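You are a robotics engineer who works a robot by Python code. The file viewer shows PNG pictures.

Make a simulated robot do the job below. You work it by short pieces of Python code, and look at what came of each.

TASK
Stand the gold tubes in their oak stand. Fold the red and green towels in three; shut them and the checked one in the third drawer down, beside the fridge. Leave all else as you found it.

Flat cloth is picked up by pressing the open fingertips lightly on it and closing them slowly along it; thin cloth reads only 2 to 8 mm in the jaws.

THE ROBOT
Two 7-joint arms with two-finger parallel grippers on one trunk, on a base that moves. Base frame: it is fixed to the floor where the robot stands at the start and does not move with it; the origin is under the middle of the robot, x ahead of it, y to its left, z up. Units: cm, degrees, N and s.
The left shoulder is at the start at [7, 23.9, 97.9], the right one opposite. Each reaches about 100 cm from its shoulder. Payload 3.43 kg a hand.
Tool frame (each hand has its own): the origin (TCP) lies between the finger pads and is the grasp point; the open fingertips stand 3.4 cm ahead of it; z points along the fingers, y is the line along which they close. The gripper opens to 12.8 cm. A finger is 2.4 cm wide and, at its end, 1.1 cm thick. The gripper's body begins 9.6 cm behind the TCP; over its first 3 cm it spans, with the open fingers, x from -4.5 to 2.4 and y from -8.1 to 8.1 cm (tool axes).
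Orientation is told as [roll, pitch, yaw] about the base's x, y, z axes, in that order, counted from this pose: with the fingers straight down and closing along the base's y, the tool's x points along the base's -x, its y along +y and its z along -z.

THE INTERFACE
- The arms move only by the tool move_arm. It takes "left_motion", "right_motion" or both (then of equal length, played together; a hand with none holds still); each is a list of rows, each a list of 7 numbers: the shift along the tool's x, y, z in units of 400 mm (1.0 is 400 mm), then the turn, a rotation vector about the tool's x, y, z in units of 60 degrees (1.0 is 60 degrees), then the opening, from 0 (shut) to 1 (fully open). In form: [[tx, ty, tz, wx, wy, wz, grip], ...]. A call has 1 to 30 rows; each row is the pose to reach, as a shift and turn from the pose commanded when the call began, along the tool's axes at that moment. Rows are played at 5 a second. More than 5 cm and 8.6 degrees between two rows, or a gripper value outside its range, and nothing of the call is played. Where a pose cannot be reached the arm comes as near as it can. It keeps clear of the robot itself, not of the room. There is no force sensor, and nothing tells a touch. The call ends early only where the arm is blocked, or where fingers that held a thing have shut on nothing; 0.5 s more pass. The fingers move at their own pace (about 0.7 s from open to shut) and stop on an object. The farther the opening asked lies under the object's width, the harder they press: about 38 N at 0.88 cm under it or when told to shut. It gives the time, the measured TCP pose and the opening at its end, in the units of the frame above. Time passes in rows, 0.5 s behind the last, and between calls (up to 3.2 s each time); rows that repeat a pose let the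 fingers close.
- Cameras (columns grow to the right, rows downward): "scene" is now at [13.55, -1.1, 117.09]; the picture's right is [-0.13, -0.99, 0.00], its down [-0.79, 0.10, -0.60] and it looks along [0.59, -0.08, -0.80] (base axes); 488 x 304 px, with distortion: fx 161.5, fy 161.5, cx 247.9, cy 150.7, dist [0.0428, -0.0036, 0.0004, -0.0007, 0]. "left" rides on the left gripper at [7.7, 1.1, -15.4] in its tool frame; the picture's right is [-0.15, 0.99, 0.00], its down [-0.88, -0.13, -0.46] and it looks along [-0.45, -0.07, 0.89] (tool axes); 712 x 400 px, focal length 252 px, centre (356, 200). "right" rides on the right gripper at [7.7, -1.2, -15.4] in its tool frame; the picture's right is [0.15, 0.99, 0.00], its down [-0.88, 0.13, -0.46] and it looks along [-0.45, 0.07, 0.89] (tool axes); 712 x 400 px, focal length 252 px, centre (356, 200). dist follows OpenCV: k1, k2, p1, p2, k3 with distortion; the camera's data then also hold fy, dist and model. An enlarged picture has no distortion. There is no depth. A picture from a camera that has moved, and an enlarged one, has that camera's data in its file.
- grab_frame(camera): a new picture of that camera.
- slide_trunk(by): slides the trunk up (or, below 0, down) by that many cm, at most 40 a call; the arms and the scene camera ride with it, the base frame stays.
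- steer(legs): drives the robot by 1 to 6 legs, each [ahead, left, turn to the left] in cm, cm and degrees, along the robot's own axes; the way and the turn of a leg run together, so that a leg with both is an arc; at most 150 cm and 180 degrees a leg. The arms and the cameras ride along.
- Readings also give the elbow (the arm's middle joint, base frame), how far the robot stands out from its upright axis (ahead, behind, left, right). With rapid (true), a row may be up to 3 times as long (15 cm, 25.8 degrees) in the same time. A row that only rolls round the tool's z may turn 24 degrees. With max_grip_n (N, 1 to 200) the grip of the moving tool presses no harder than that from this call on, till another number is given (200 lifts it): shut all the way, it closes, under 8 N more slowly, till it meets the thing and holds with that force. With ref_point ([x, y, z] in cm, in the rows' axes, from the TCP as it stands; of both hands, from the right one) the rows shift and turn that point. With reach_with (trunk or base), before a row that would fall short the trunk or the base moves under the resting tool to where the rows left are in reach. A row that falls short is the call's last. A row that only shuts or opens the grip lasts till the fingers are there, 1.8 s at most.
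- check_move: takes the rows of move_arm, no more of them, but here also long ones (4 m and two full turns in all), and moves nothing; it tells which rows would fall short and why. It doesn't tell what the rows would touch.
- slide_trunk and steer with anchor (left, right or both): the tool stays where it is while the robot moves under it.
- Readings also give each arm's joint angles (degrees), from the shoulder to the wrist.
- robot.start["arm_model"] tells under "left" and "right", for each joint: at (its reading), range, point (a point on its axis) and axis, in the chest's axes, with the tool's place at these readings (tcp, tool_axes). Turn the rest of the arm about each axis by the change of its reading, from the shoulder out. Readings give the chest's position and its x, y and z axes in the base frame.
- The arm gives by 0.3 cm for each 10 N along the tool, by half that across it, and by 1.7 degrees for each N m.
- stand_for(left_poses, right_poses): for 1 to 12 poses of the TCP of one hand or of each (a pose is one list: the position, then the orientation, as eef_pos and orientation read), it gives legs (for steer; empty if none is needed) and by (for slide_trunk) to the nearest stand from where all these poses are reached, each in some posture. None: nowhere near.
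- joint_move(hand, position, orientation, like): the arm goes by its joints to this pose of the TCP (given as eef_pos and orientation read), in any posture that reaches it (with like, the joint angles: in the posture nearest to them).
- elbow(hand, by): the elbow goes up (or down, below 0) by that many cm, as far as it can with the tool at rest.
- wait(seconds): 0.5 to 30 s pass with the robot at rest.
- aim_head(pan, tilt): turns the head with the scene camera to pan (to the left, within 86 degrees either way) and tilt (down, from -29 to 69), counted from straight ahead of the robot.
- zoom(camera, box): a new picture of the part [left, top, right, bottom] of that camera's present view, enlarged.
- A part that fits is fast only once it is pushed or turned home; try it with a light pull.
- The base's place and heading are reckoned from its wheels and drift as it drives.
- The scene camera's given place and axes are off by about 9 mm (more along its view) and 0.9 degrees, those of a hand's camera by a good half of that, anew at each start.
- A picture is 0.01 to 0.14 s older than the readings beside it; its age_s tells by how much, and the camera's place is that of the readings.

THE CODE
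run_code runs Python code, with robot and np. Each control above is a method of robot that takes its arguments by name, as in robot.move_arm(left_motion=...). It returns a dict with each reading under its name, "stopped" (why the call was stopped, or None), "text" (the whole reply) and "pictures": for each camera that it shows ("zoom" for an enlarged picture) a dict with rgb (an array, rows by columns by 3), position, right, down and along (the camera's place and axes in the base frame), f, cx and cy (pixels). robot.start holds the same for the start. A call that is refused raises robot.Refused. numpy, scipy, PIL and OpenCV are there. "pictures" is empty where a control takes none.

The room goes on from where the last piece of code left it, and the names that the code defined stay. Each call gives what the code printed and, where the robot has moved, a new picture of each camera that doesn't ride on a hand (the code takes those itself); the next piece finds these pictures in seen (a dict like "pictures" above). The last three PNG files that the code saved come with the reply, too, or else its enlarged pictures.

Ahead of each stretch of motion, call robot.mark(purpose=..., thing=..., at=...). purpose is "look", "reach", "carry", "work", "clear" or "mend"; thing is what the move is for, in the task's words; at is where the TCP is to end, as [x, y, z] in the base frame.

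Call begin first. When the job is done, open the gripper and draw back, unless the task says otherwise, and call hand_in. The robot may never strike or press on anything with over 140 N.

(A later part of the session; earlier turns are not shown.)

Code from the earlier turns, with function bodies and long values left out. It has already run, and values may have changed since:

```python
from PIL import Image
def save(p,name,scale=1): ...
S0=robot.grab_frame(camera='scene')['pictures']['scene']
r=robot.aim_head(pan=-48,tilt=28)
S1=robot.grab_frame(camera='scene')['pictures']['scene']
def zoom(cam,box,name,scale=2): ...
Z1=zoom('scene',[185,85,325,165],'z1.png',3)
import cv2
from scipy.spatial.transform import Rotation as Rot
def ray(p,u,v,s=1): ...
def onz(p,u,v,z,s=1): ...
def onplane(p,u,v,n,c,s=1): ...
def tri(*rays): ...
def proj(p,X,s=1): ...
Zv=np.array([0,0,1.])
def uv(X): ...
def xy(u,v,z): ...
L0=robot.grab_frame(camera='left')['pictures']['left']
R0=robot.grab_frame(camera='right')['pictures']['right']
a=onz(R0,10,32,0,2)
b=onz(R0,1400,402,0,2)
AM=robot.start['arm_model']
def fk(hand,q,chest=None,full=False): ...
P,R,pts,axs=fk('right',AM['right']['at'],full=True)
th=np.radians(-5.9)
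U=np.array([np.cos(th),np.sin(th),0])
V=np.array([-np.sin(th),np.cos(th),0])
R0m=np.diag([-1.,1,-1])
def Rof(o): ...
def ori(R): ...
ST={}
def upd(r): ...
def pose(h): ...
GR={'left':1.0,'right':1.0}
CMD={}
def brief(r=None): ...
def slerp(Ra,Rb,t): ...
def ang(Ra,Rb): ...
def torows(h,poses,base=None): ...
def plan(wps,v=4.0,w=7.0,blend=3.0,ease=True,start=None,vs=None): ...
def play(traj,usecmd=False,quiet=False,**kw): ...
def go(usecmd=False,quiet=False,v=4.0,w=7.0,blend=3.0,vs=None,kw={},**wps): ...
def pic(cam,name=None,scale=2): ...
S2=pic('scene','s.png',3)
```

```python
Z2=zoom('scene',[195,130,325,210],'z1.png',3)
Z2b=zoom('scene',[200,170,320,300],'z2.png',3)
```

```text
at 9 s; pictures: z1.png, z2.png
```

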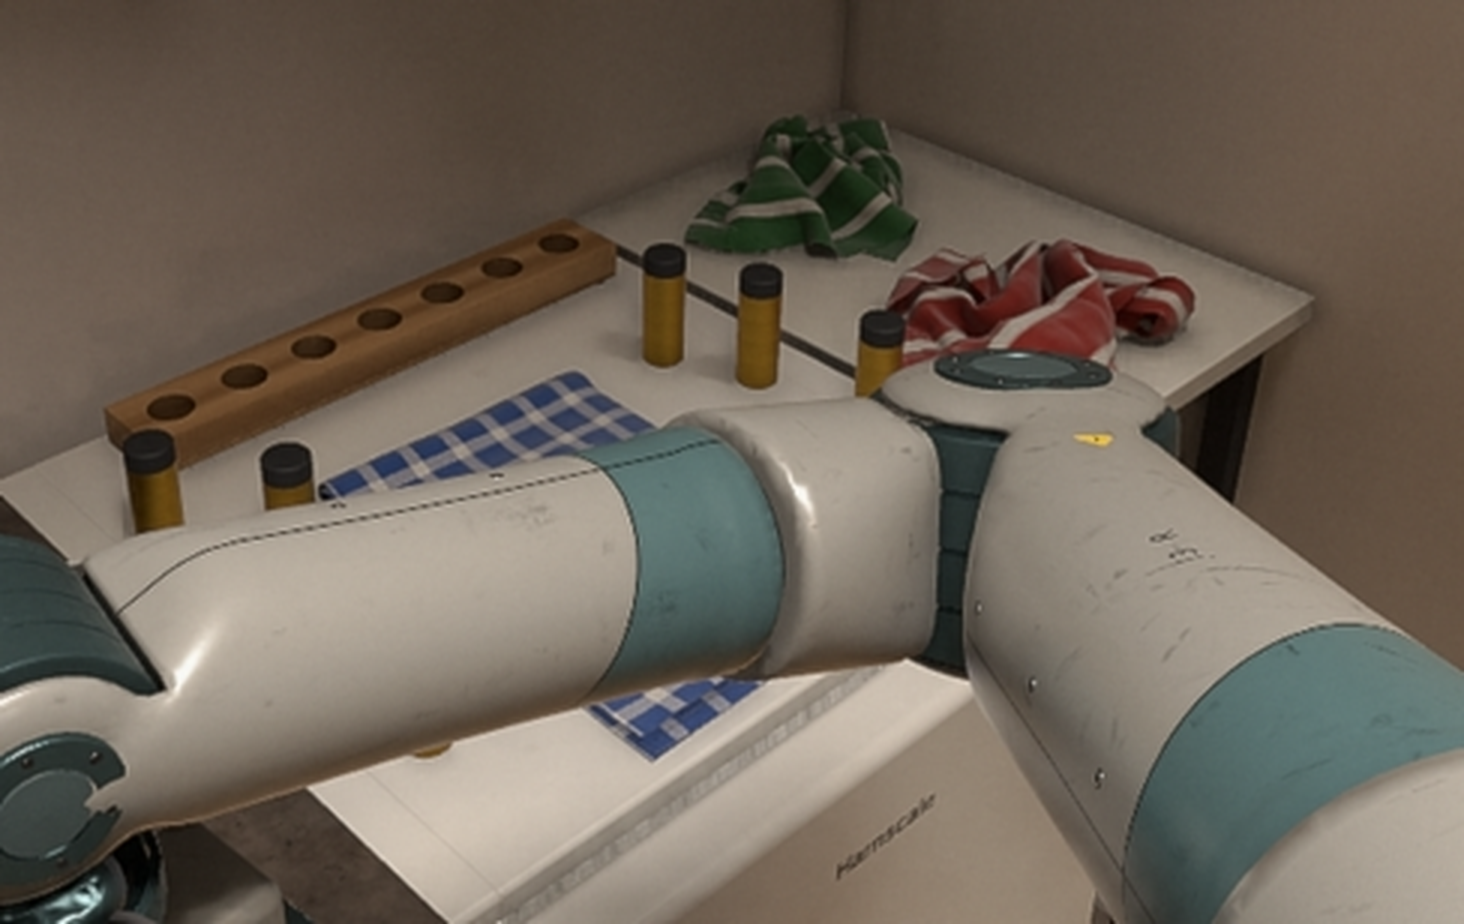

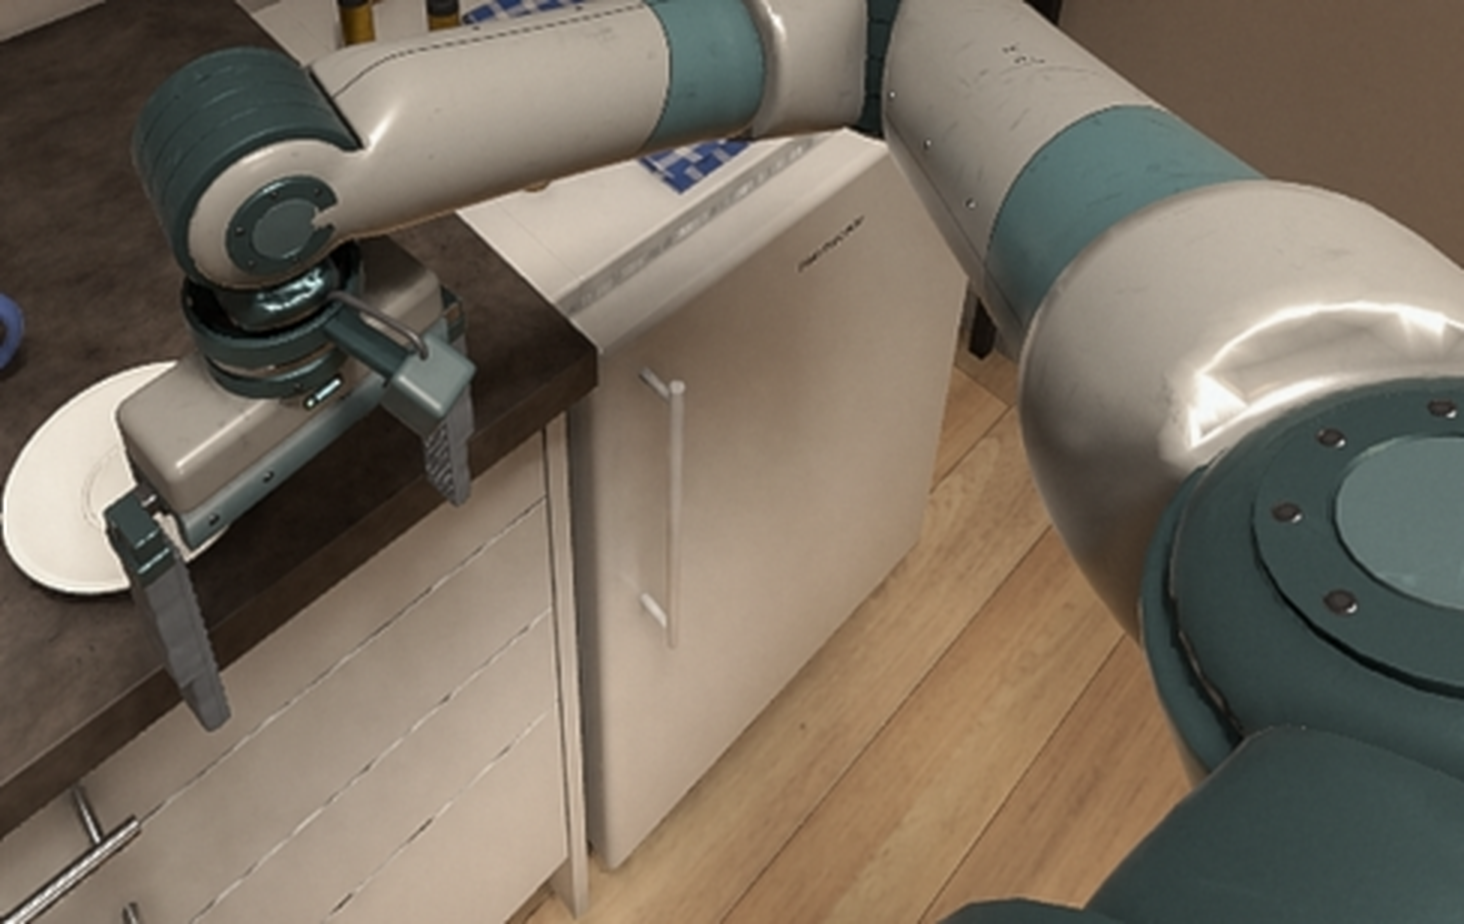

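```python
def T2(n,*rs):
    X,e=tri(*rs); print(n,'uv',uv(X),e); return X
T2('table corner',ray(Z1,1412,348,3),ray(Z2,1313,298,3))
T2('counter corner',ray(Z1,567,725,3),ray(Z2b,596,350,3))
T2('counter back',ray(S1,528,349,3),ray(S2,561,497,3))
T2('hole R',ray(Z1,617,295,3),ray(Z2,559,243,3))
T2('hole 3',ray(Z1,352,354,3),ray(Z2,313,346,3))
T2('stand L back',ray(Z1,123,389,3),ray(Z2,105,408,3))
T2('towel',ray(Z1,718,636,3),ray(Z2,652,761,3))
T2('t1',ray(Z1,161,357,3),ray(Z2,149,444,3))
T2('t2',ray(Z1,313,364,3),ray(Z2,286,457,3))
T2('t5',ray(Z1,728,256,3),ray(Z2,664,254,3))
T2('t5b',ray(Z1,727,381,3),ray(Z2,662,356,3))
T2('t6',ray(Z1,832,267,3),ray(Z2,761,273,3))
T2('t7',ray(Z1,966,292,3),ray(Z2,883,321,3))
T2('cupb',ray(S1,860,3,3),ray(S2,841,233,3))
T2('fr handle',ray(Z1,714,877,3),ray(Z2b,678,385,3))
T2('door corner',ray(Z1,1262,512,3),ray(Z2b,886,143,3))
print(uv(onz(Z2b,610,868,3,3)),uv(onz(Z2b,919,540,3,3)),uv(onz(Z2b,980,358,0,3)))
print(uv(onplane(S2,5,293,Zv,146,3)))
```

```text
table corner uv [  69.59 -135.72   85.66] [0.08, 0.08]
counter corner uv [ 56.46 -41.31  91.63] [0.05, 0.05]
counter back uv [120.96 -41.48  91.03] [0.11, 0.11]
hole R uv [113.   -92.78  88.75] [0.04, 0.04]
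hole 3 uv [113.27 -68.79  88.54] [0.08, 0.08]
stand L back uv [115.96 -53.12  88.61] [0.13, 0.13]
towel uv [ 67.89 -60.25  85.42] [0.04, 0.04]
t1 uv [102.12 -49.35  94.33] [0.1, 0.1]
t2 uv [ 95.21 -54.94  94.34] [0.05, 0.05]
t5 uv [ 98.3  -90.3   94.55] [0.06, 0.06]
t5b uv [ 98.23 -90.33  85.71] [0.01, 0.01]
t6 uv [ 91.67 -93.71  94.41] [0.06, 0.06]
t7 uv [ 81.24 -95.04  94.4 ] [0.03, 0.03]
cupb uv [  88.2  -103.51  150.92] [0.19, 0.19]
fr handle uv [ 56.3  -49.01  81.67] [0.09, 0.09]
door corner uv [ 49.05 -68.49  96.54] [3.78, 3.78]
[ 61.15 -45.38   3.  ] [ 60.72 -99.83   3.  ] [  73.07 -133.24    0.  ]
[123.53  16.9  146.  ]
at 9 s; pictures: none, as the robot has not moved
```

```python
def leg_to(u,v,hd=None):
    x,y,h=ST['robot x, y, heading']; hd=np.degrees(th) if hd is None else hd
    d=xy(u,v,0)[:2]-[x,y]; t=np.radians(hd-h); a=np.radians(h)+t/2
    k=1 if abs(t)<1e-4 else (t/2)/np.sin(t/2)
    return [float(k*(d[0]*np.cos(a)+d[1]*np.sin(a))),float(k*(-d[0]*np.sin(a)+d[1]*np.cos(a))),float(np.degrees(t))]
robot.mark(purpose='reach',thing='gold tubes',at=list(xy(72,-45,104)))
lg=leg_to(26,-67);print(lg)
r=upd(robot.steer(legs=[lg]));print(r['stopped']); 
upd(robot.aim_head(pan=-6,tilt=45)); brief(); print(uv([*ST['robot x, y, heading'][:2],0]))
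S3=pic('scene','s.png',3)
```

```text
[22.508307669297643, -68.10257033664509, -5.800000000000001]
None
t 14.2 stopped None base [18.88, -69.4, -6.2] out [51.0, 30.0, 62.0, 61.0] chest z 135.91
  left uv [ 72.02 -45.21 104.05] ori [0.0, 0.1, -6.1] gap 12.79 q [63.2, 48.1, -71.0, 129.4, 75.2, -99.8, 77.1] elb [ 61.2  -13.38 123.  ]
  right uv [ 71.76 -89.2  104.05] ori [0.0, 0.1, -6.2] gap 12.79 q [60.9, 47.5, -68.1, 129.4, 74.6, -101.7, 76.6] elb [  60.42 -120.63  121.8 ]
[ 25.91 -67.09   0.  ]
at 14 s; pictures: scene, s.png
```

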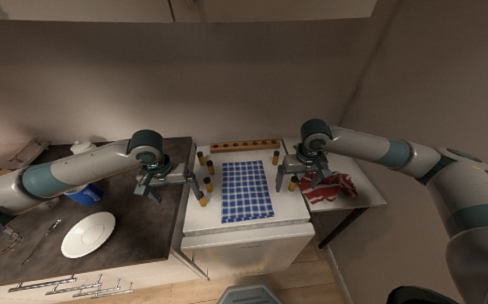

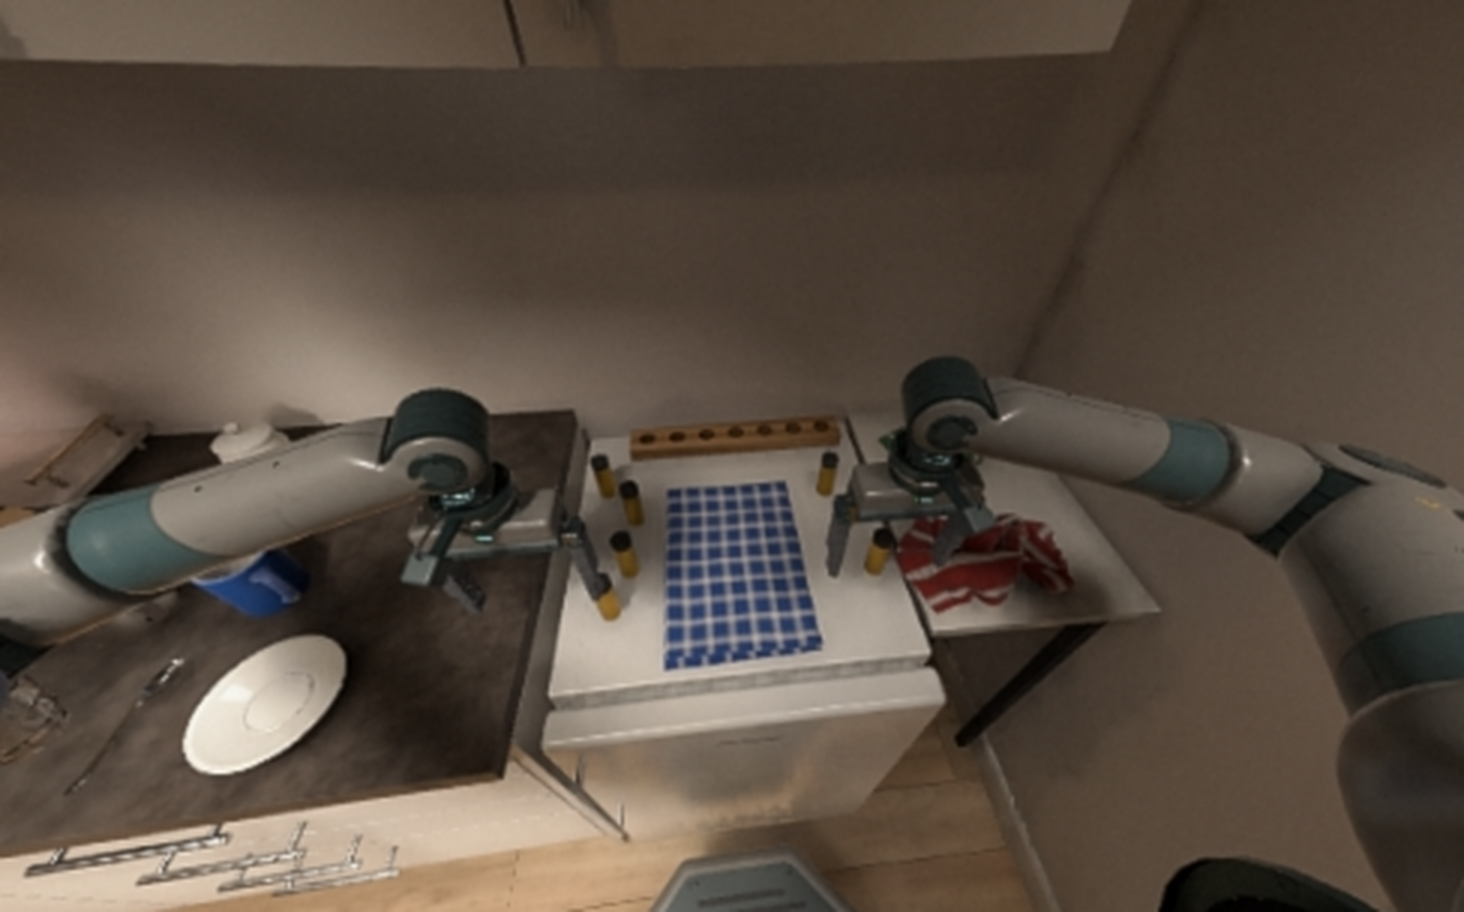

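```python
Z3=zoom('scene',[180,130,330,230],'z1.png',3)
L3=pic('left','l.png');R3=pic('right','r.png')
```

```text
at 14 s; pictures: z1.png, l.png, r.png
```

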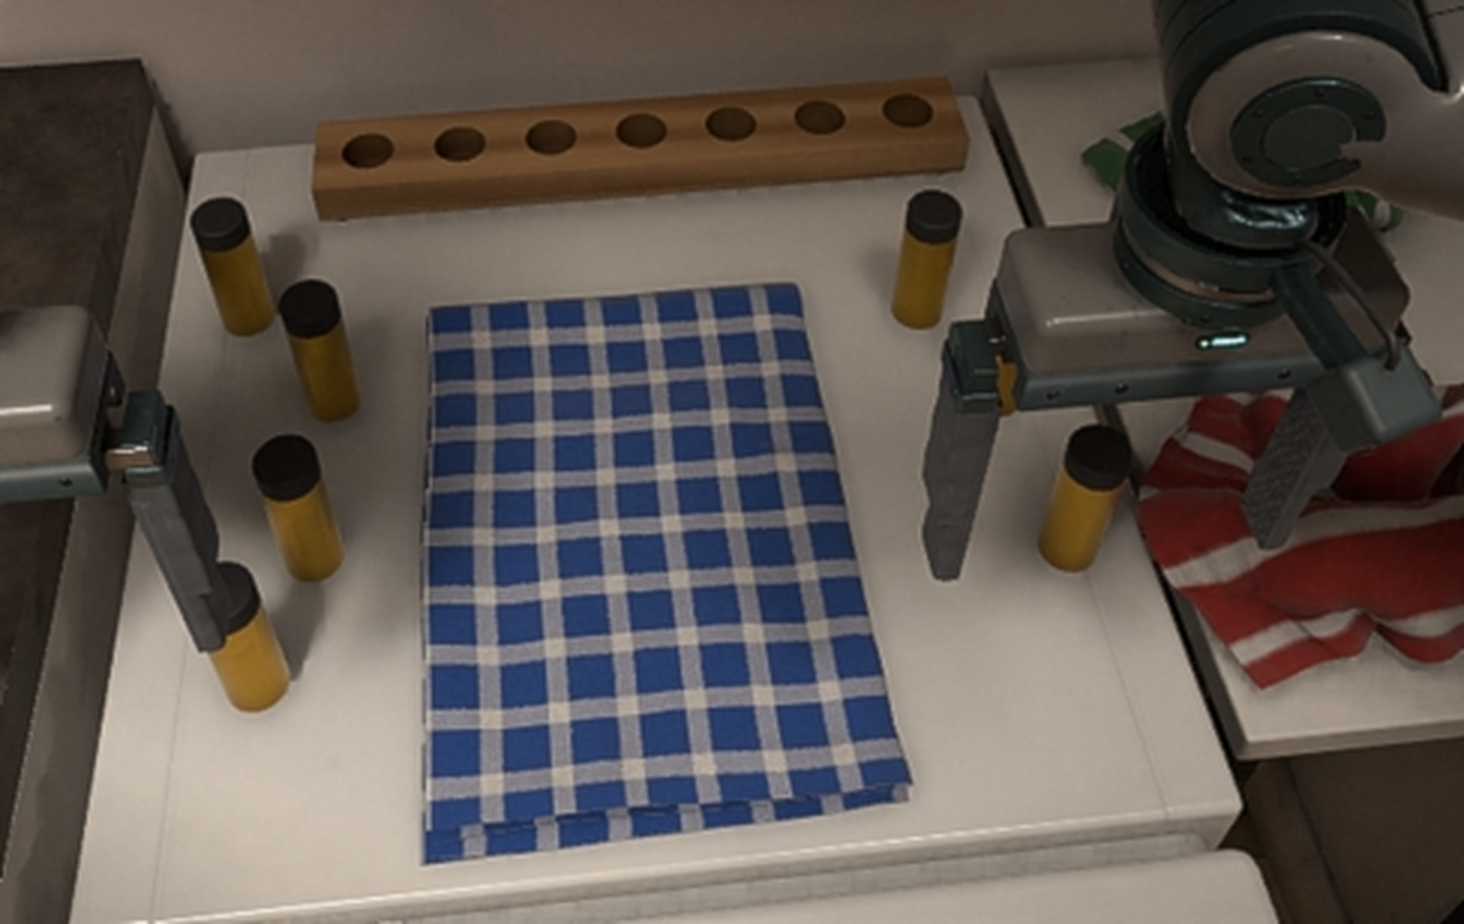

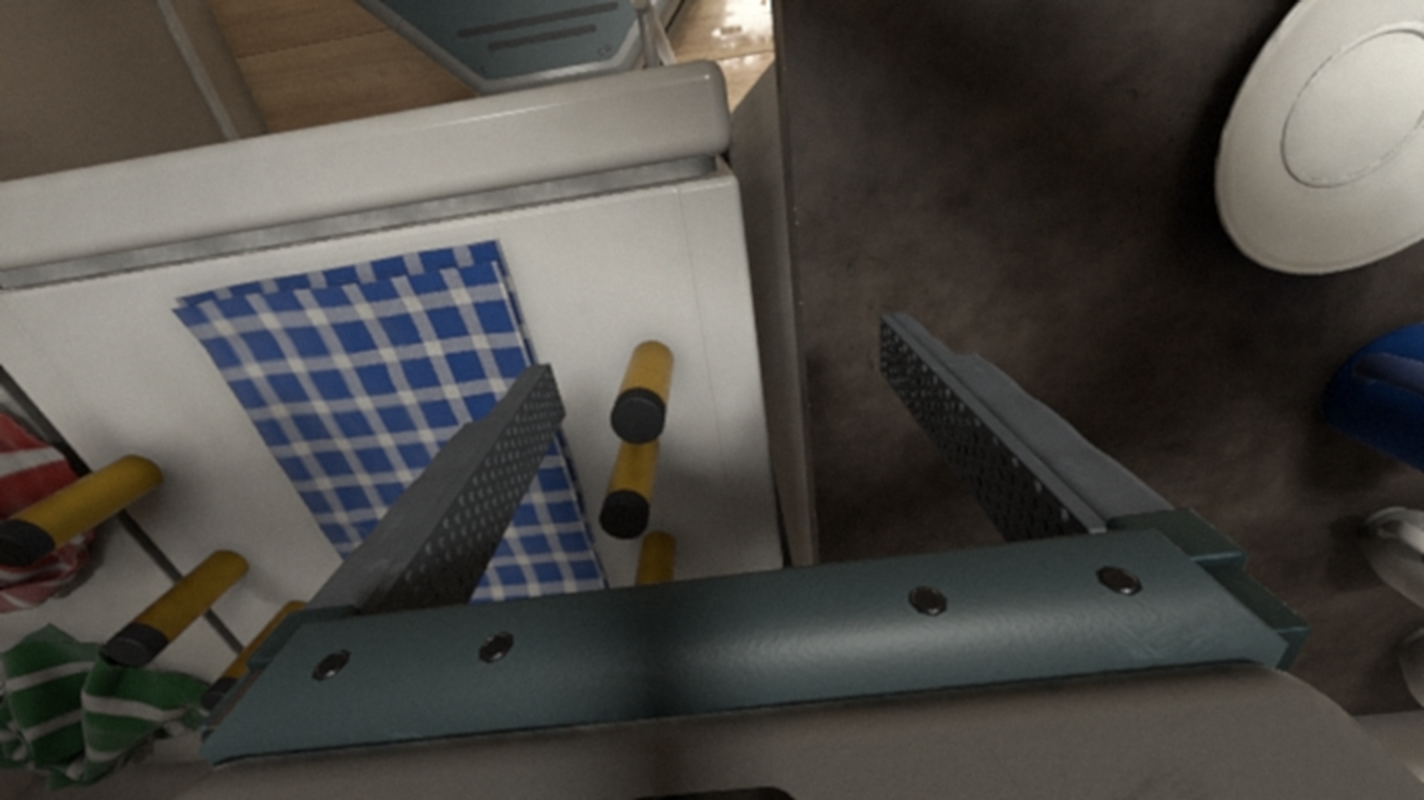

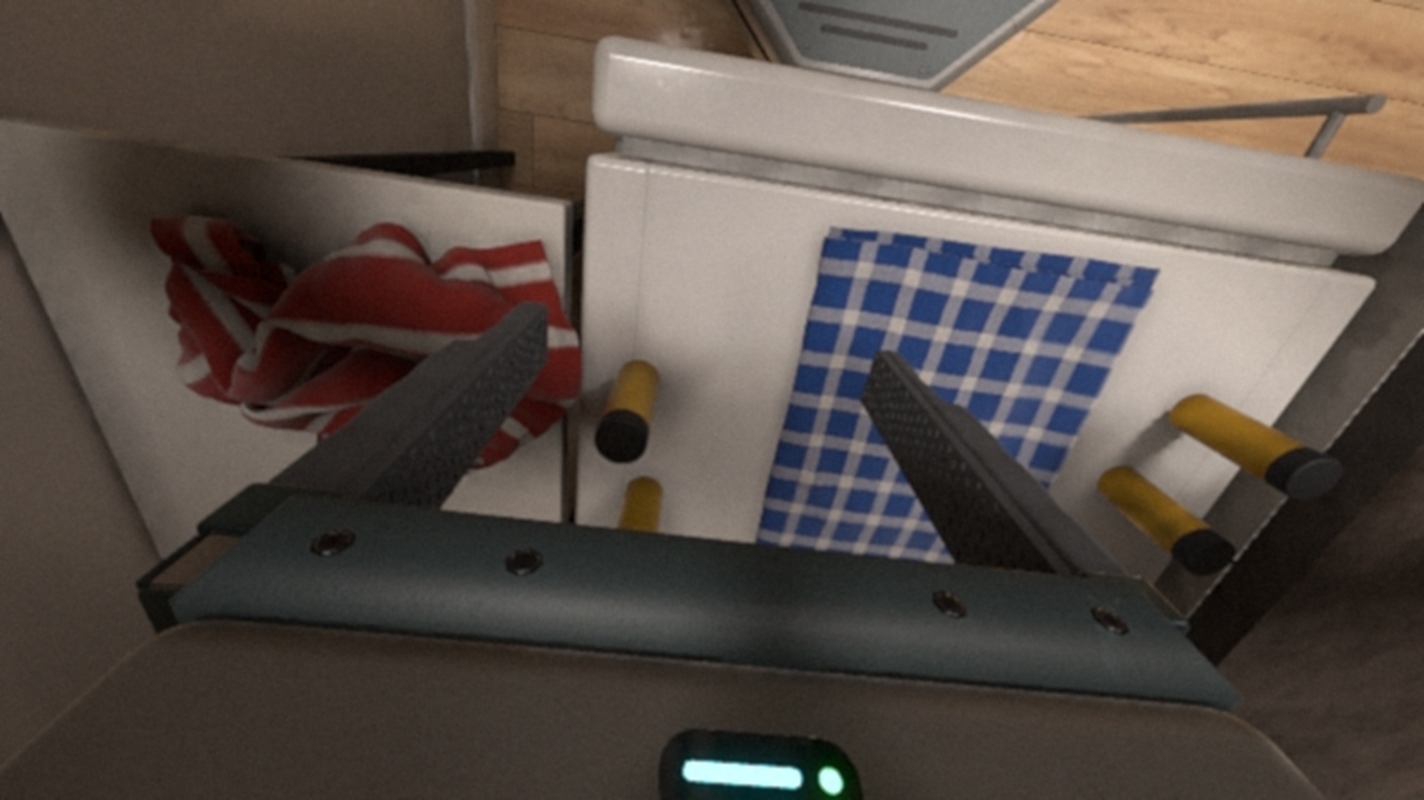

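```python
T2('t4',ray(L3,638,415,2),ray(R3,1313,479,2))
T2('t3',ray(L3,624,517,2),ray(R3,1207,556,2),ray(Z3,286,458,3))
T2('t7',ray(L3,17,545,2),ray(R3,621,441,2),ray(Z3,1099,446,3))
T2('towelFL',ray(L3,497,240,2),ray(R3,1159,269,2),ray(Z3,423,865,3))
T2('towelFR',ray(L3,177,298,2),ray(R3,831,228,2),ray(Z3,910,800,3))
T2('fridgeFR',ray(R3,588,154,2),ray(Z3,1243,803,3))
T2('fridgeFL',ray(R3,1376,279,2),ray(L3,738,176,2))
for n,p in dict(t1=(219,214),t2=(309,298),t3=(286,458),t5=(934,208),t7=(1099,446)).items(): print(n,uv(onz(Z3,*p,94.4,3)))
hp=[(368,151),(460,144),(551,137),(641,131),(731,124),(820,117),(908,111)]
for p in hp: print(uv(onz(Z3,*p,88.6,3)))
def RR(tilt=0,yaw=0,roll=0):
    # hand leaning forward by tilt, turned by yaw about the vertical (room frame)
    return Rot.from_euler('z',np.degrees(th)+yaw,degrees=True).as_matrix()@Rof([roll,-tilt,0])
def chk(h,poses):
    r=robot.check_move(**{h+'_motion':torows(h,poses)}); print(r['text'])
chk('left',[(xy(113,-57,94),RR(38),.5),(xy(113,-69,94),RR(38),.5),(xy(113,-75,94),RR(38),.5)])
chk('right',[(xy(113,-93,94),RR(38),.5),(xy(113,-75,94),RR(38),.5),(xy(113,-69,94),RR(38),.5)])
```

```text
t4 uv [ 77.49 -50.4   93.52] [0.19, 0.19]
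t3 uv [ 84.99 -53.34  93.61] [0.38, 0.77, 0.96]
t7 uv [ 81.16 -93.83  93.77] [0.17, 0.71, 0.86]
towelFL uv [ 67.91 -59.34  84.93] [0.41, 0.62, 0.77]
towelFR uv [ 68.27 -82.25  85.4 ] [0.38, 0.54, 0.74]
fridgeFR uv [ 65.51 -96.74  89.44] [0.13, 0.13]
fridgeFL uv [ 66.22 -42.66  83.72] [0.31, 0.31]
t1 [102.75 -49.04  94.4 ]
t2 [ 95.78 -54.52  94.4 ]
t3 [ 85.36 -54.    94.4 ]
t5 [ 98.78 -89.8   94.4 ]
t7 [ 81.69 -94.11  94.4 ]
[113.35 -56.35  88.6 ]
[113.37 -62.33  88.6 ]
[113.39 -68.29  88.6 ]
[113.33 -74.24  88.6 ]
[113.36 -80.25  88.6 ]
[113.4  -86.26  88.6 ]
[113.35 -92.23  88.6 ]
every row is in reach
every row is in reach
at 14 s; pictures: scene
```

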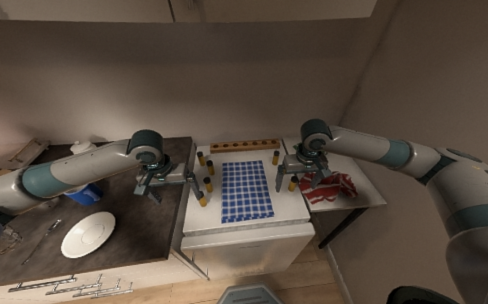

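```python
def chest(): return np.array(ST['chest position']),np.array(ST['chest axes']).T
def ik_step(h,q,P,R,it=8):
    lo,hi=np.array(AM[h]['range']).T
    for _ in range(it):
        p,Rr,pts,axs=fk(h,q,full=True)
        e=np.r_[(P-p)/30,Rot.from_matrix(R@Rr.T).as_rotvec()]
        J=np.vstack([np.cross(axs,p-pts).T/30,axs.T])
        dq=J.T@np.linalg.solve(J@J.T+1e-4*np.eye(6),e)
        q=np.clip(q+np.degrees(dq),lo,hi)
    return q,np.linalg.norm(e[:3])*30
def sim(h,poses,q=None,C=None,show=True):
    c,A=C or chest(); q=np.array(ST[h+'_joint angles'] if q is None else q,float); E=[];errs=[];Q=[]
    for P,R,g in poses:
        q,e=ik_step(h,q,A.T@(P-c),A.T@R); E.append(uv(c+A@fk(h,q,full=True)[2][3])); errs.append(e);Q.append(q)
    E=np.array(E);Q=np.array(Q)
    if show: print(h,'q',q,'elbow end',E[-1],'v range',E[:,1].min().round(1),E[:,1].max().round(1),'zmin',E[:,2].min().round(1),'maxerr',round(max(errs),2),'q6',Q[:,5].min().round(),Q[:,5].max().round(),'q4',Q[:,3].min().round(),Q[:,3].max().round())
    return q
C0=(np.array([0.36,-0.03,97.91]),np.array(robot.start['chest axes']).T)
for h,t in(('left',[46,22,66]),('right',[46,-22,66])):
    a=np.array(robot.start[h+'_eef_pos']); sim(h,[(a+(np.array(t)-a)*s,R0m,1) for s in np.linspace(0,1,6)],q=AM[h]['at'],C=C0)
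TILT=35
tr=plan(dict(left=[(xy(72.5,-50.4,101),RR(TILT),.55)],right=[(xy(76,-93.8,101),RR(TILT),.55)]))
for h in tr:
    q=sim(h,tr[h])
tr2=plan(dict(right=[(xy(76,-93.8,101),RR(TILT),.55),(xy(81,-93.8,93),RR(TILT),.55),(xy(90,-93.8,106),RR(TILT),.55),(xy(113,-92,100),RR(TILT),.55)]));sim('right',tr2['right'])
```

```text
left q [ 63.22  47.96 -71.34 128.59  75.   -99.43  76.47] elbow end [29.43 57.01 84.92] v range 54.1 57.0 zmin 84.6 maxerr 0.0 q6 -99.0 -98.0 q4 115.0 129.0
right q [  60.88   47.37  -68.29  128.6    74.39 -101.43   75.93] elbow end [ 40.19 -49.54  83.79] v range -52.8 -49.5 zmin 83.5 maxerr 0.0 q6 -101.0 -97.0 q4 128.0 129.0
left q [  53.79   42.11  -84.02  144.     23.34 -102.77   90.8 ] elbow end [ 60.87 -16.9  116.16] v range -16.9 -13.6 zmin 116.2 maxerr 0.04 q6 -103.0 -99.0 q4 131.0 144.0
right q [ 48.29  58.54 -73.03 139.76  27.67 -85.13  77.41] elbow end [  52.02 -125.96  120.03] v range -126.0 -121.1 zmin 120.0 maxerr 0.0 q6 -100.0 -85.0 q4 130.0 140.0
right q [ 67.14  27.01 -70.72  63.58  46.88 -59.66  39.3 ] elbow end [  69.67 -107.84  121.58] v range -125.7 -107.8 zmin 117.3 maxerr 0.0 q6 -100.0 -60.0 q4 64.0 139.0
at 14 s; pictures: none, as the robot has not moved
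```

```python
def swivel(h,q,dz):
    q=np.array(q,float);P,R,pts,axs=fk(h,q,full=True); z0=pts[3][2]
    for i in range(400):
        p,Rr,pts,axs=fk(h,q,full=True); J=np.vstack([np.cross(axs,p-pts).T/30,axs.T]); n=np.linalg.svd(J)[2][-1]
        z1=fk(h,q+n*0.5,full=True)[2][3][2]
        if (z1-pts[3][2])*dz<0: n=-n
        q,_=ik_step(h,q+n*0.5,P,R,2)
        if abs(pts[3][2]-z0)>=abs(dz): break
    return q
for yaw in (0,-15,-25):
  for dz in (0,-8):
    q0=swivel('right',ST['right_joint angles'],dz) if dz else None
    R=RR(35,yaw); G=xy(81.2,-93.8,92.5)
    t=plan(dict(right=[(G-R[:,2]*8,R,.55),(G,R,.55),(G+[0,0,12],R,.55),(xy(113,-92,100),RR(35,0),.55),(xy(113,-92,93),RR(35,0),.55)]));print(yaw,dz,q0,end=' ');sim('right',t['right'],q=q0)
for yaw in (0,15,-15):
    R=RR(35,yaw); G=xy(77.5,-50.4,92.5)
    t=plan(dict(left=[(G-R[:,2]*8,R,.55),(G,R,.55),(G+[0,0,12],R,.55),(xy(113,-68,100),RR(35,0),.55),(xy(113,-68,93),RR(35,0),.55)]));print(yaw,end=' ');sim('left',t['left'])
```

```text
0 0 None right q [ 62.84  24.09 -71.44  56.32  44.82 -52.4   38.15] elbow end [  69.2  -105.79  118.46] v range -125.4 -105.8 zmin 117.1 maxerr 0.0 q6 -100.0 -52.0 q4 56.0 137.0
0 -8 [  46.85   41.36  -49.2   129.4    69.73 -115.     71.96] right q [ 56.59  21.17 -54.89  56.32  35.92 -57.68  30.58] elbow end [  68.   -104.11  115.  ] v range -123.6 -104.1 zmin 111.4 maxerr 0.0 q6 -113.0 -58.0 q4 56.0 137.0
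-15 0 None right q [ 63.8   24.36 -73.84  56.32  46.06 -51.57  39.18] elbow end [  69.38 -105.95  118.98] v range -122.3 -106.0 zmin 116.0 maxerr 0.0 q6 -101.0 -52.0 q4 56.0 136.0
-15 -8 [  46.85   41.36  -49.2   129.4    69.73 -115.     71.96] right q [ 57.69  21.85 -57.98  56.32  37.63 -56.75  32.06] elbow end [  68.21 -104.5   115.62] v range -120.2 -104.5 zmin 110.3 maxerr 0.0 q6 -114.0 -57.0 q4 56.0 136.0
-25 0 None right q [ 64.49  24.53 -75.55  56.32  46.94 -50.98  39.91] elbow end [  69.51 -106.05  119.35] v range -120.8 -106.0 zmin 115.6 maxerr 0.0 q6 -105.0 -51.0 q4 56.0 135.0
-25 -8 [  46.85   41.36  -49.2   129.4    69.73 -115.     71.96] right q [ 58.49  22.29 -60.15  56.32  38.82 -56.08  33.08] elbow end [  68.37 -104.76  116.07] v range -118.3 -104.8 zmin 109.9 maxerr 0.0 q6 -114.0 -56.0 q4 56.0 135.0
0 left q [ 66.95  -3.36 -78.17  36.89  38.54 -54.49  51.55] elbow end [ 72.54 -48.97 119.9 ] v range -49.0 -13.6 zmin 114.3 maxerr 0.0 q6 -100.0 -54.0 q4 37.0 141.0
15 left q [ 67.73  -3.22 -80.83  36.89  40.62 -53.86  52.49] elbow end [ 72.71 -48.89 120.29] v range -48.9 -13.8 zmin 113.9 maxerr 0.0 q6 -111.0 -54.0 q4 37.0 139.0
-15 left q [ 66.24  -3.53 -75.7   36.89  36.61 -55.06  50.65] elbow end [ 72.38 -49.06 119.54] v range -49.1 -12.3 zmin 115.1 maxerr 0.0 q6 -98.0 -55.0 q4 37.0 141.0
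at 14 s; pictures: none, as the robot has not moved
```

```python
RL=RR(35,0);RRt=RR(35,-20)
GL=xy(77.6,-50.4,93);GRt=xy(81.2,-93.8,93)
robot.mark(purpose='reach',thing='gold tubes',at=list(GL))
go(left=[(GL-RL[:,2]*5+[0,0,2],RL,.55)],right=[(GRt-RRt[:,2]*5+[0,0,2],RRt,.55)])
L4=pic('left','l.png');R4=pic('right','r.png');P4={h:pose(h) for h in('left','right')}
```

```text
!! None ["left joints allow a turn about the tool's z of: [310.0, -170.0]", "right joints allow a turn about the tool's z of: [160.0, -310.0]"]
t 16.1 stopped None base [18.88, -69.4, -6.2] out [57.0, 30.0, 58.0, 61.0] chest z 135.91
  left uv [ 74.72 -50.45  99.11] ori [0.1, -34.9, -5.7] gap 7.01 q [52.1, 42.2, -82.8, 139.7, 22.0, -99.0, 88.2] elb [ 60.15 -16.81 115.4 ]
  right uv [ 78.47 -92.79  99.12] ori [0.3, -34.9, -26.1] gap 7.01 q [50.5, 48.2, -75.6, 133.7, 25.3, -100.4, 95.4] elb [  56.93 -120.89  116.9 ]
at 16 s; pictures: scene, l.png, r.png
```

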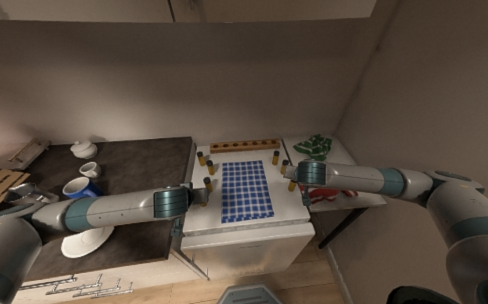

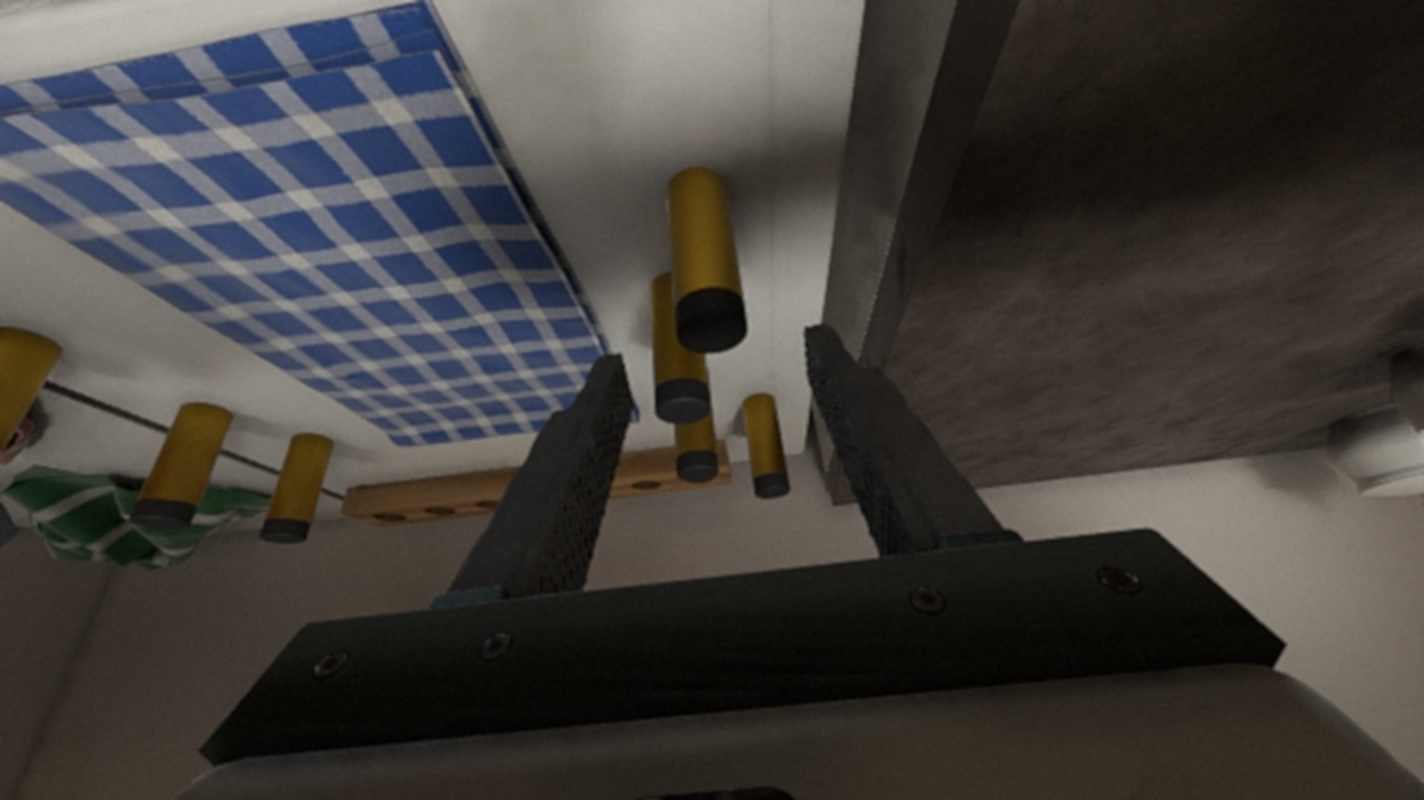

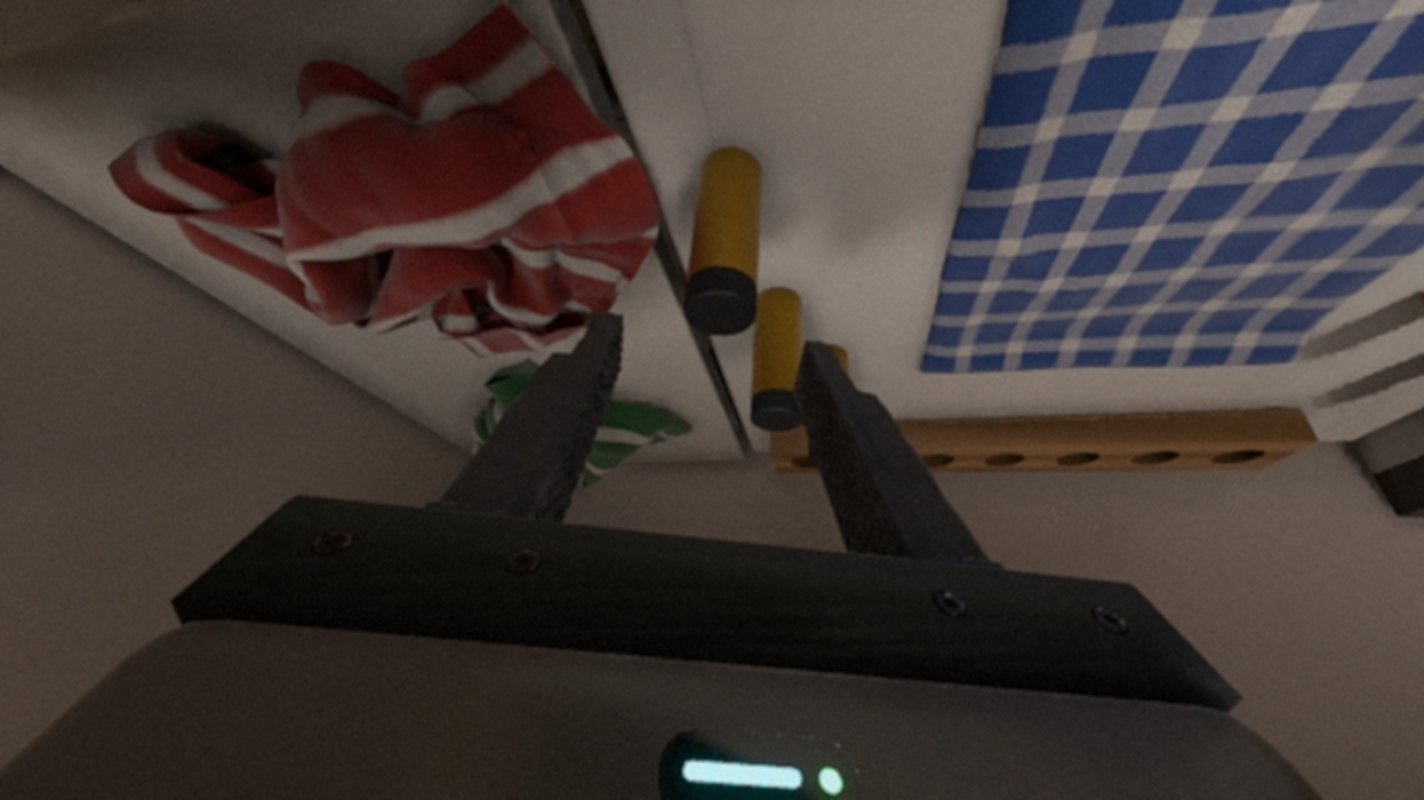

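```python
def projN(p,X):
    X=np.array(X,float)-p['position']; z=X@p['along']; x=X@p['right']/z; y=X@p['down']/z
    if p.get('dist') is not None:
        k1,k2,p1,p2,k3=p['dist']; r2=x*x+y*y; g=1+k1*r2+k2*r2**2+k3*r2**3
        x,y=x*g+2*p1*x*y+p2*(r2+2*x*x),y*g+p1*(r2+2*y*y)+2*p2*x*y
    return np.stack([p['f']*x+p['cx'],p.get('fy',p['f'])*y+p['cy']],-1)
def ortho(p,u0,u1,v0,v1,z,res=10):
    # top view: rows from far (u1) to near (u0); columns from left (v1) to right (v0)
    us=u1-np.arange(int((u1-u0)*res))/res; vs=v1-np.arange(int((v1-v0)*res))/res
    X=us[:,None,None]*U+vs[None,:,None]*V+z*Zv
    m=projN(p,X).astype(np.float32)
    return cv2.remap(p['rgb'],m[...,0],m[...,1],cv2.INTER_CUBIC,borderValue=0)
Z4=zoom('scene',[205,150,290,230],'z1.png',2)
views=dict(Z4=Z4,L3=L3,R3=R3,L4=L4,R4=R4)
O={k:ortho(p,64,106,-87,-55,86.0) for k,p in views.items()}
Image.fromarray(np.hstack(list(O.values()))).save('o.png')
Z4h=zoom('scene',[195,135,290,195],'z2.png',3)
```

```text
at 16 s; pictures: z1.png, o.png, z2.png
```

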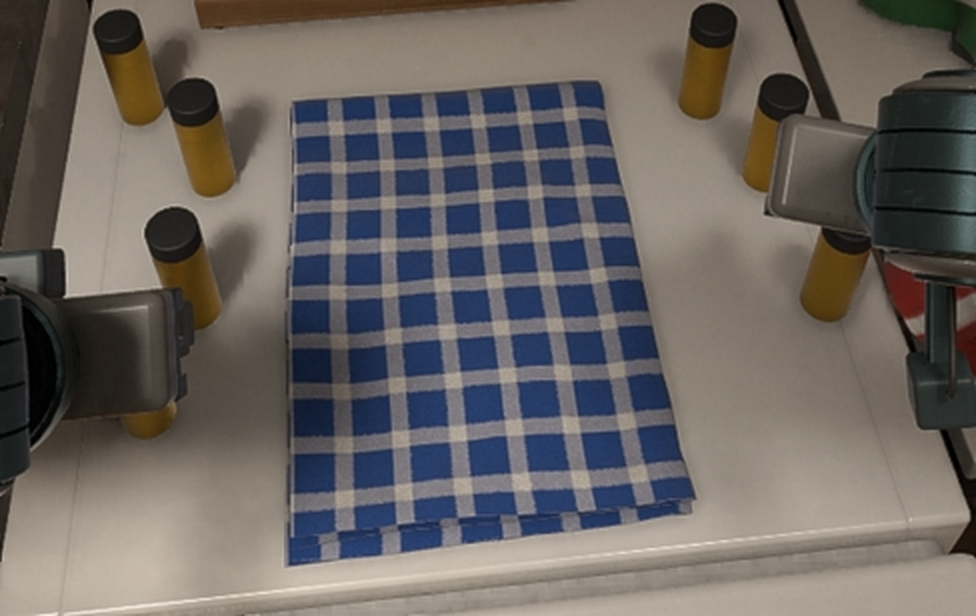

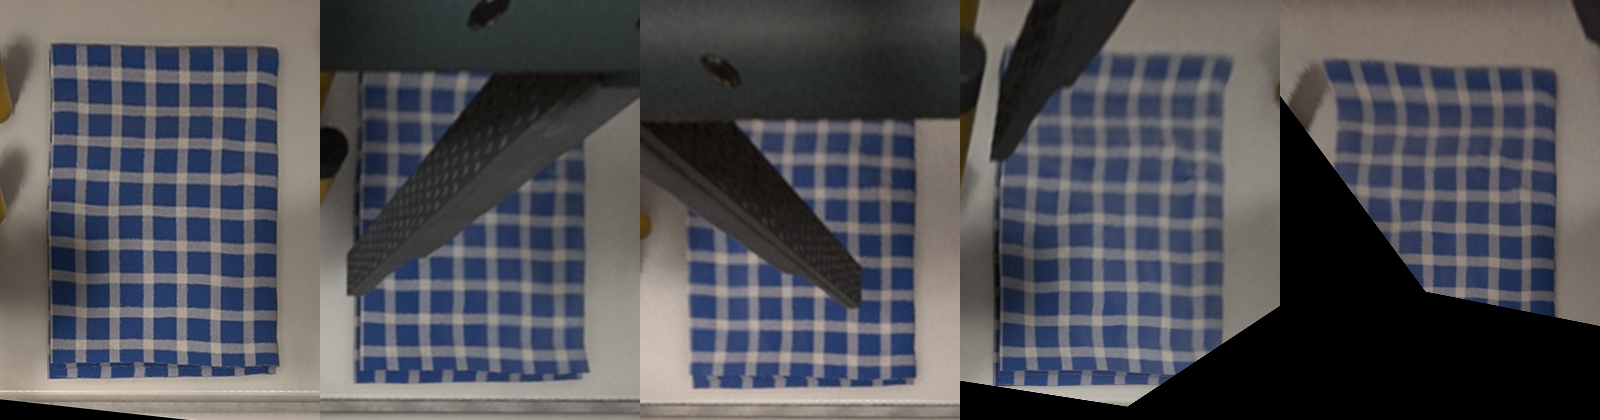

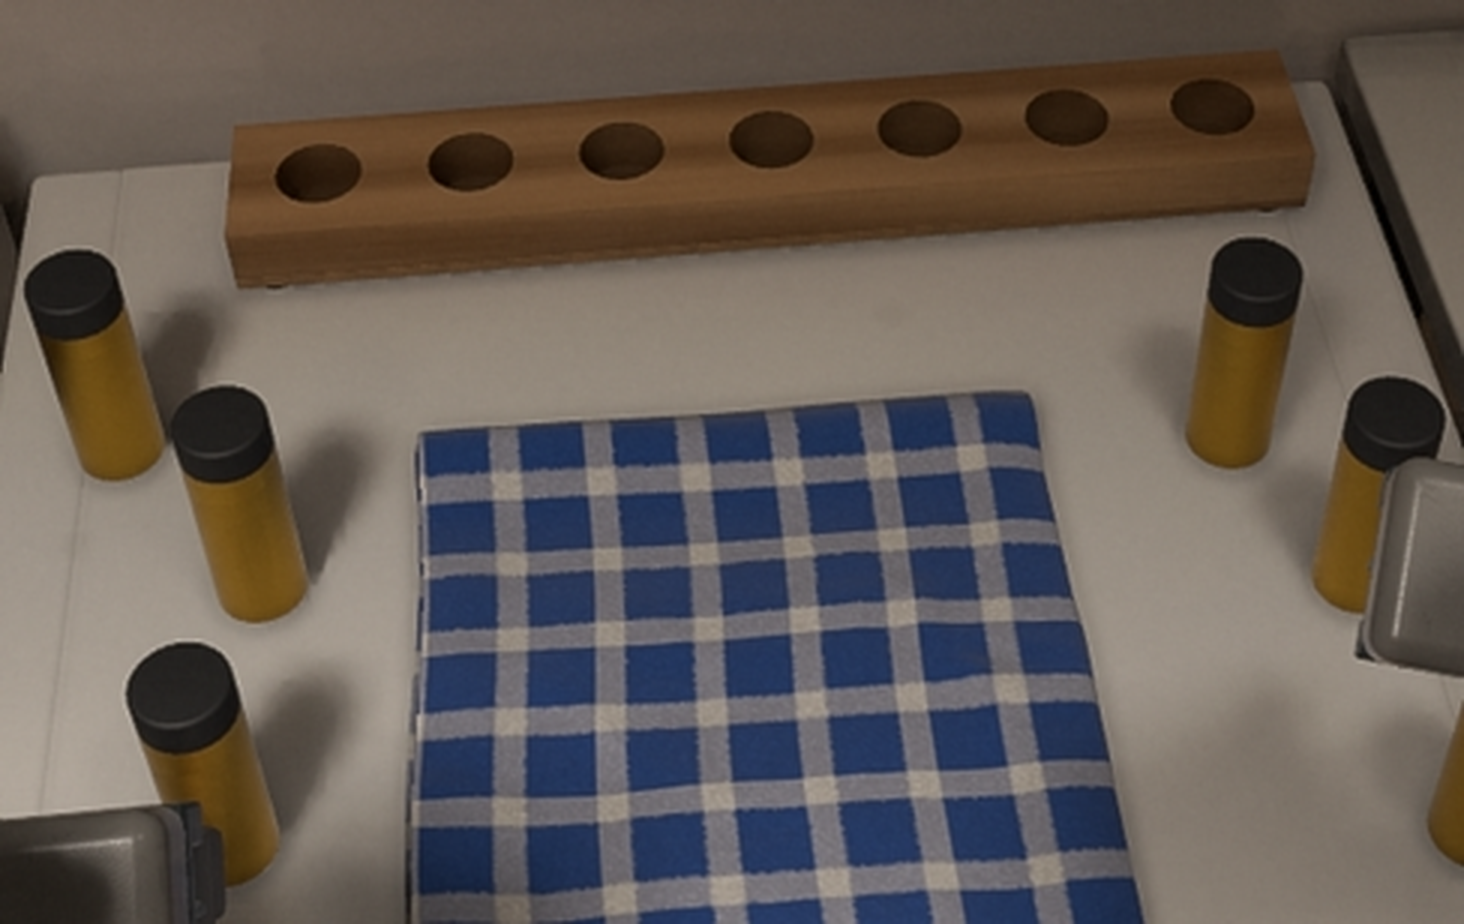

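```python
from scipy.optimize import least_squares
from scipy import ndimage as ndi
zt=robot.zoom(camera='left',box=[50,0,228,100])['pictures']['zoom']; print({k:zt[k] for k in('f','cx','cy')},zt['rgb'].shape)
s=zt['f']/L4['f']; yy,xx=np.mgrid[:zt['rgb'].shape[0],:zt['rgb'].shape[1]].astype(np.float32)
w=cv2.remap(L4['rgb'],((xx-zt['cx'])/s+L4['cx']).astype(np.float32),((yy-zt['cy'])/s+L4['cy']).astype(np.float32),cv2.INTER_CUBIC)
g=lambda a:cv2.GaussianBlur(a[...,0].astype(np.float32),(0,0),3)
M=np.eye(2,3,dtype=np.float32);cc,M=cv2.findTransformECC(g(w)[20:-20,20:-20],g(zt['rgb'])[20:-20,20:-20],M,cv2.MOTION_TRANSLATION);print(s,cc,M)
def feat(a):
    a=a.astype(np.float32); f=(a[...,0]+a[...,1])/(a[...,2]*2+5); return cv2.GaussianBlur(f,(0,0),1.0)
def lum(a): return cv2.GaussianBlur(a[...,0].astype(np.float32),(0,0),1.0)
ref=lum(O['Z4']); gg=cv2.GaussianBlur(ref,(0,0),4)-cv2.GaussianBlur(ref,(0,0),12)
pk=np.argwhere((gg==ndi.maximum_filter(gg,21))&(gg>10)); pk=[p for p in pk if 60<p[0]<355 and 70<p[1]<265]; print(len(pk))
OBS=[]  # (view, point, u, v, weight)
VW={}
def addview(n,p,cam): VW[n]=(p,cam)
for k,p in views.items(): addview(k,p,{'Z':'scene','L':'left','R':'right'}[k[0]])
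def o2w(r,c): return xy(106-r/10,-55-c/10,86.0)
PT0={}
for i,(r0,c0) in enumerate(pk):
    tpl=ref[r0-14:r0+15,c0-14:c0+15]; nm=f'g{i}'; ob=[]
    for k in('L3','R3','L4','R4'):
        off=dict(L3=(4,-13),R3=(10,0),L4=(7,-13),R4=(12,0))[k]; ra,ca=r0+off[0],c0+off[1]
        im=lum(O[k])[ra-26:ra+27,ca-26:ca+27]
        if im.shape!=(53,53): continue
        m=cv2.matchTemplate(im,tpl,cv2.TM_CCOEFF_NORMED); a,b=np.unravel_index(m.argmax(),m.shape)
        if m.max()<0.88 or min(a,b)==0 or max(a,b)==24: continue
        da=.5*(m[a-1,b]-m[a+1,b])/(m[a-1,b]-2*m[a,b]+m[a+1,b]); db=.5*(m[a,b-1]-m[a,b+1])/(m[a,b-1]-2*m[a,b]+m[a,b+1])
        ob.append((k,nm,*projN(views[k],o2w(ra-12+a+da,ca-12+b+db)),1.0))
    if len(ob)>=2:
        OBS+=ob+[('Z4',nm,*projN(Z4,o2w(r0,c0)),1.0)]; PT0[nm]=o2w(r0,c0)
from collections import Counter
print(Counter(o[0] for o in OBS))
```

```text
{'f': 1009.9, 'cx': 1224.0, 'cy': 800.0} (400, 712, 3)
3.9996039603960396 0.9954550240449882 [[1.   0.   1.51]
 [0.   1.   1.64]]
54
Counter({'Z4': 51, 'L4': 48, 'L3': 32, 'R4': 32, 'R3': 28})
at 16 s; pictures: 038_zoom.png
```

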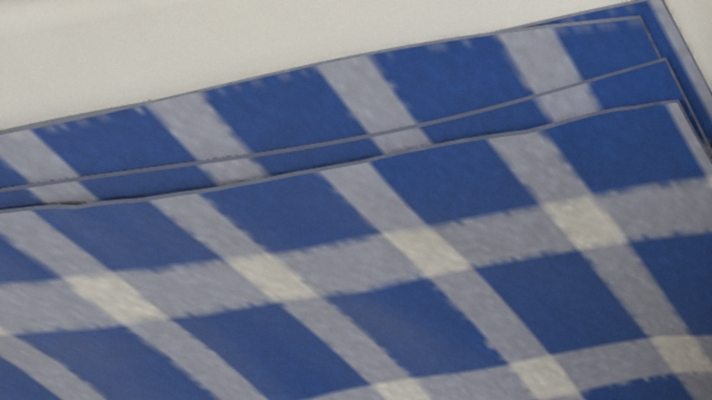

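```python
L4z=zoom('left',[270,140,470,260],'z1.png',2)
R4z=zoom('right',[270,120,470,240],'z2.png',2)
R4h=robot.zoom(camera='right',box=[440,190,660,260])['pictures']['zoom'];L4h=robot.zoom(camera='left',box=[60,200,280,290])['pictures']['zoom']
Image.fromarray(np.vstack([R4h['rgb'],L4h['rgb']])).resize((1424,1600),Image.LANCZOS).point(lambda x:min(255,x*1.6)).save('z3.png')
```

```text
at 16 s; pictures: z1.png, z2.png, z3.png
```

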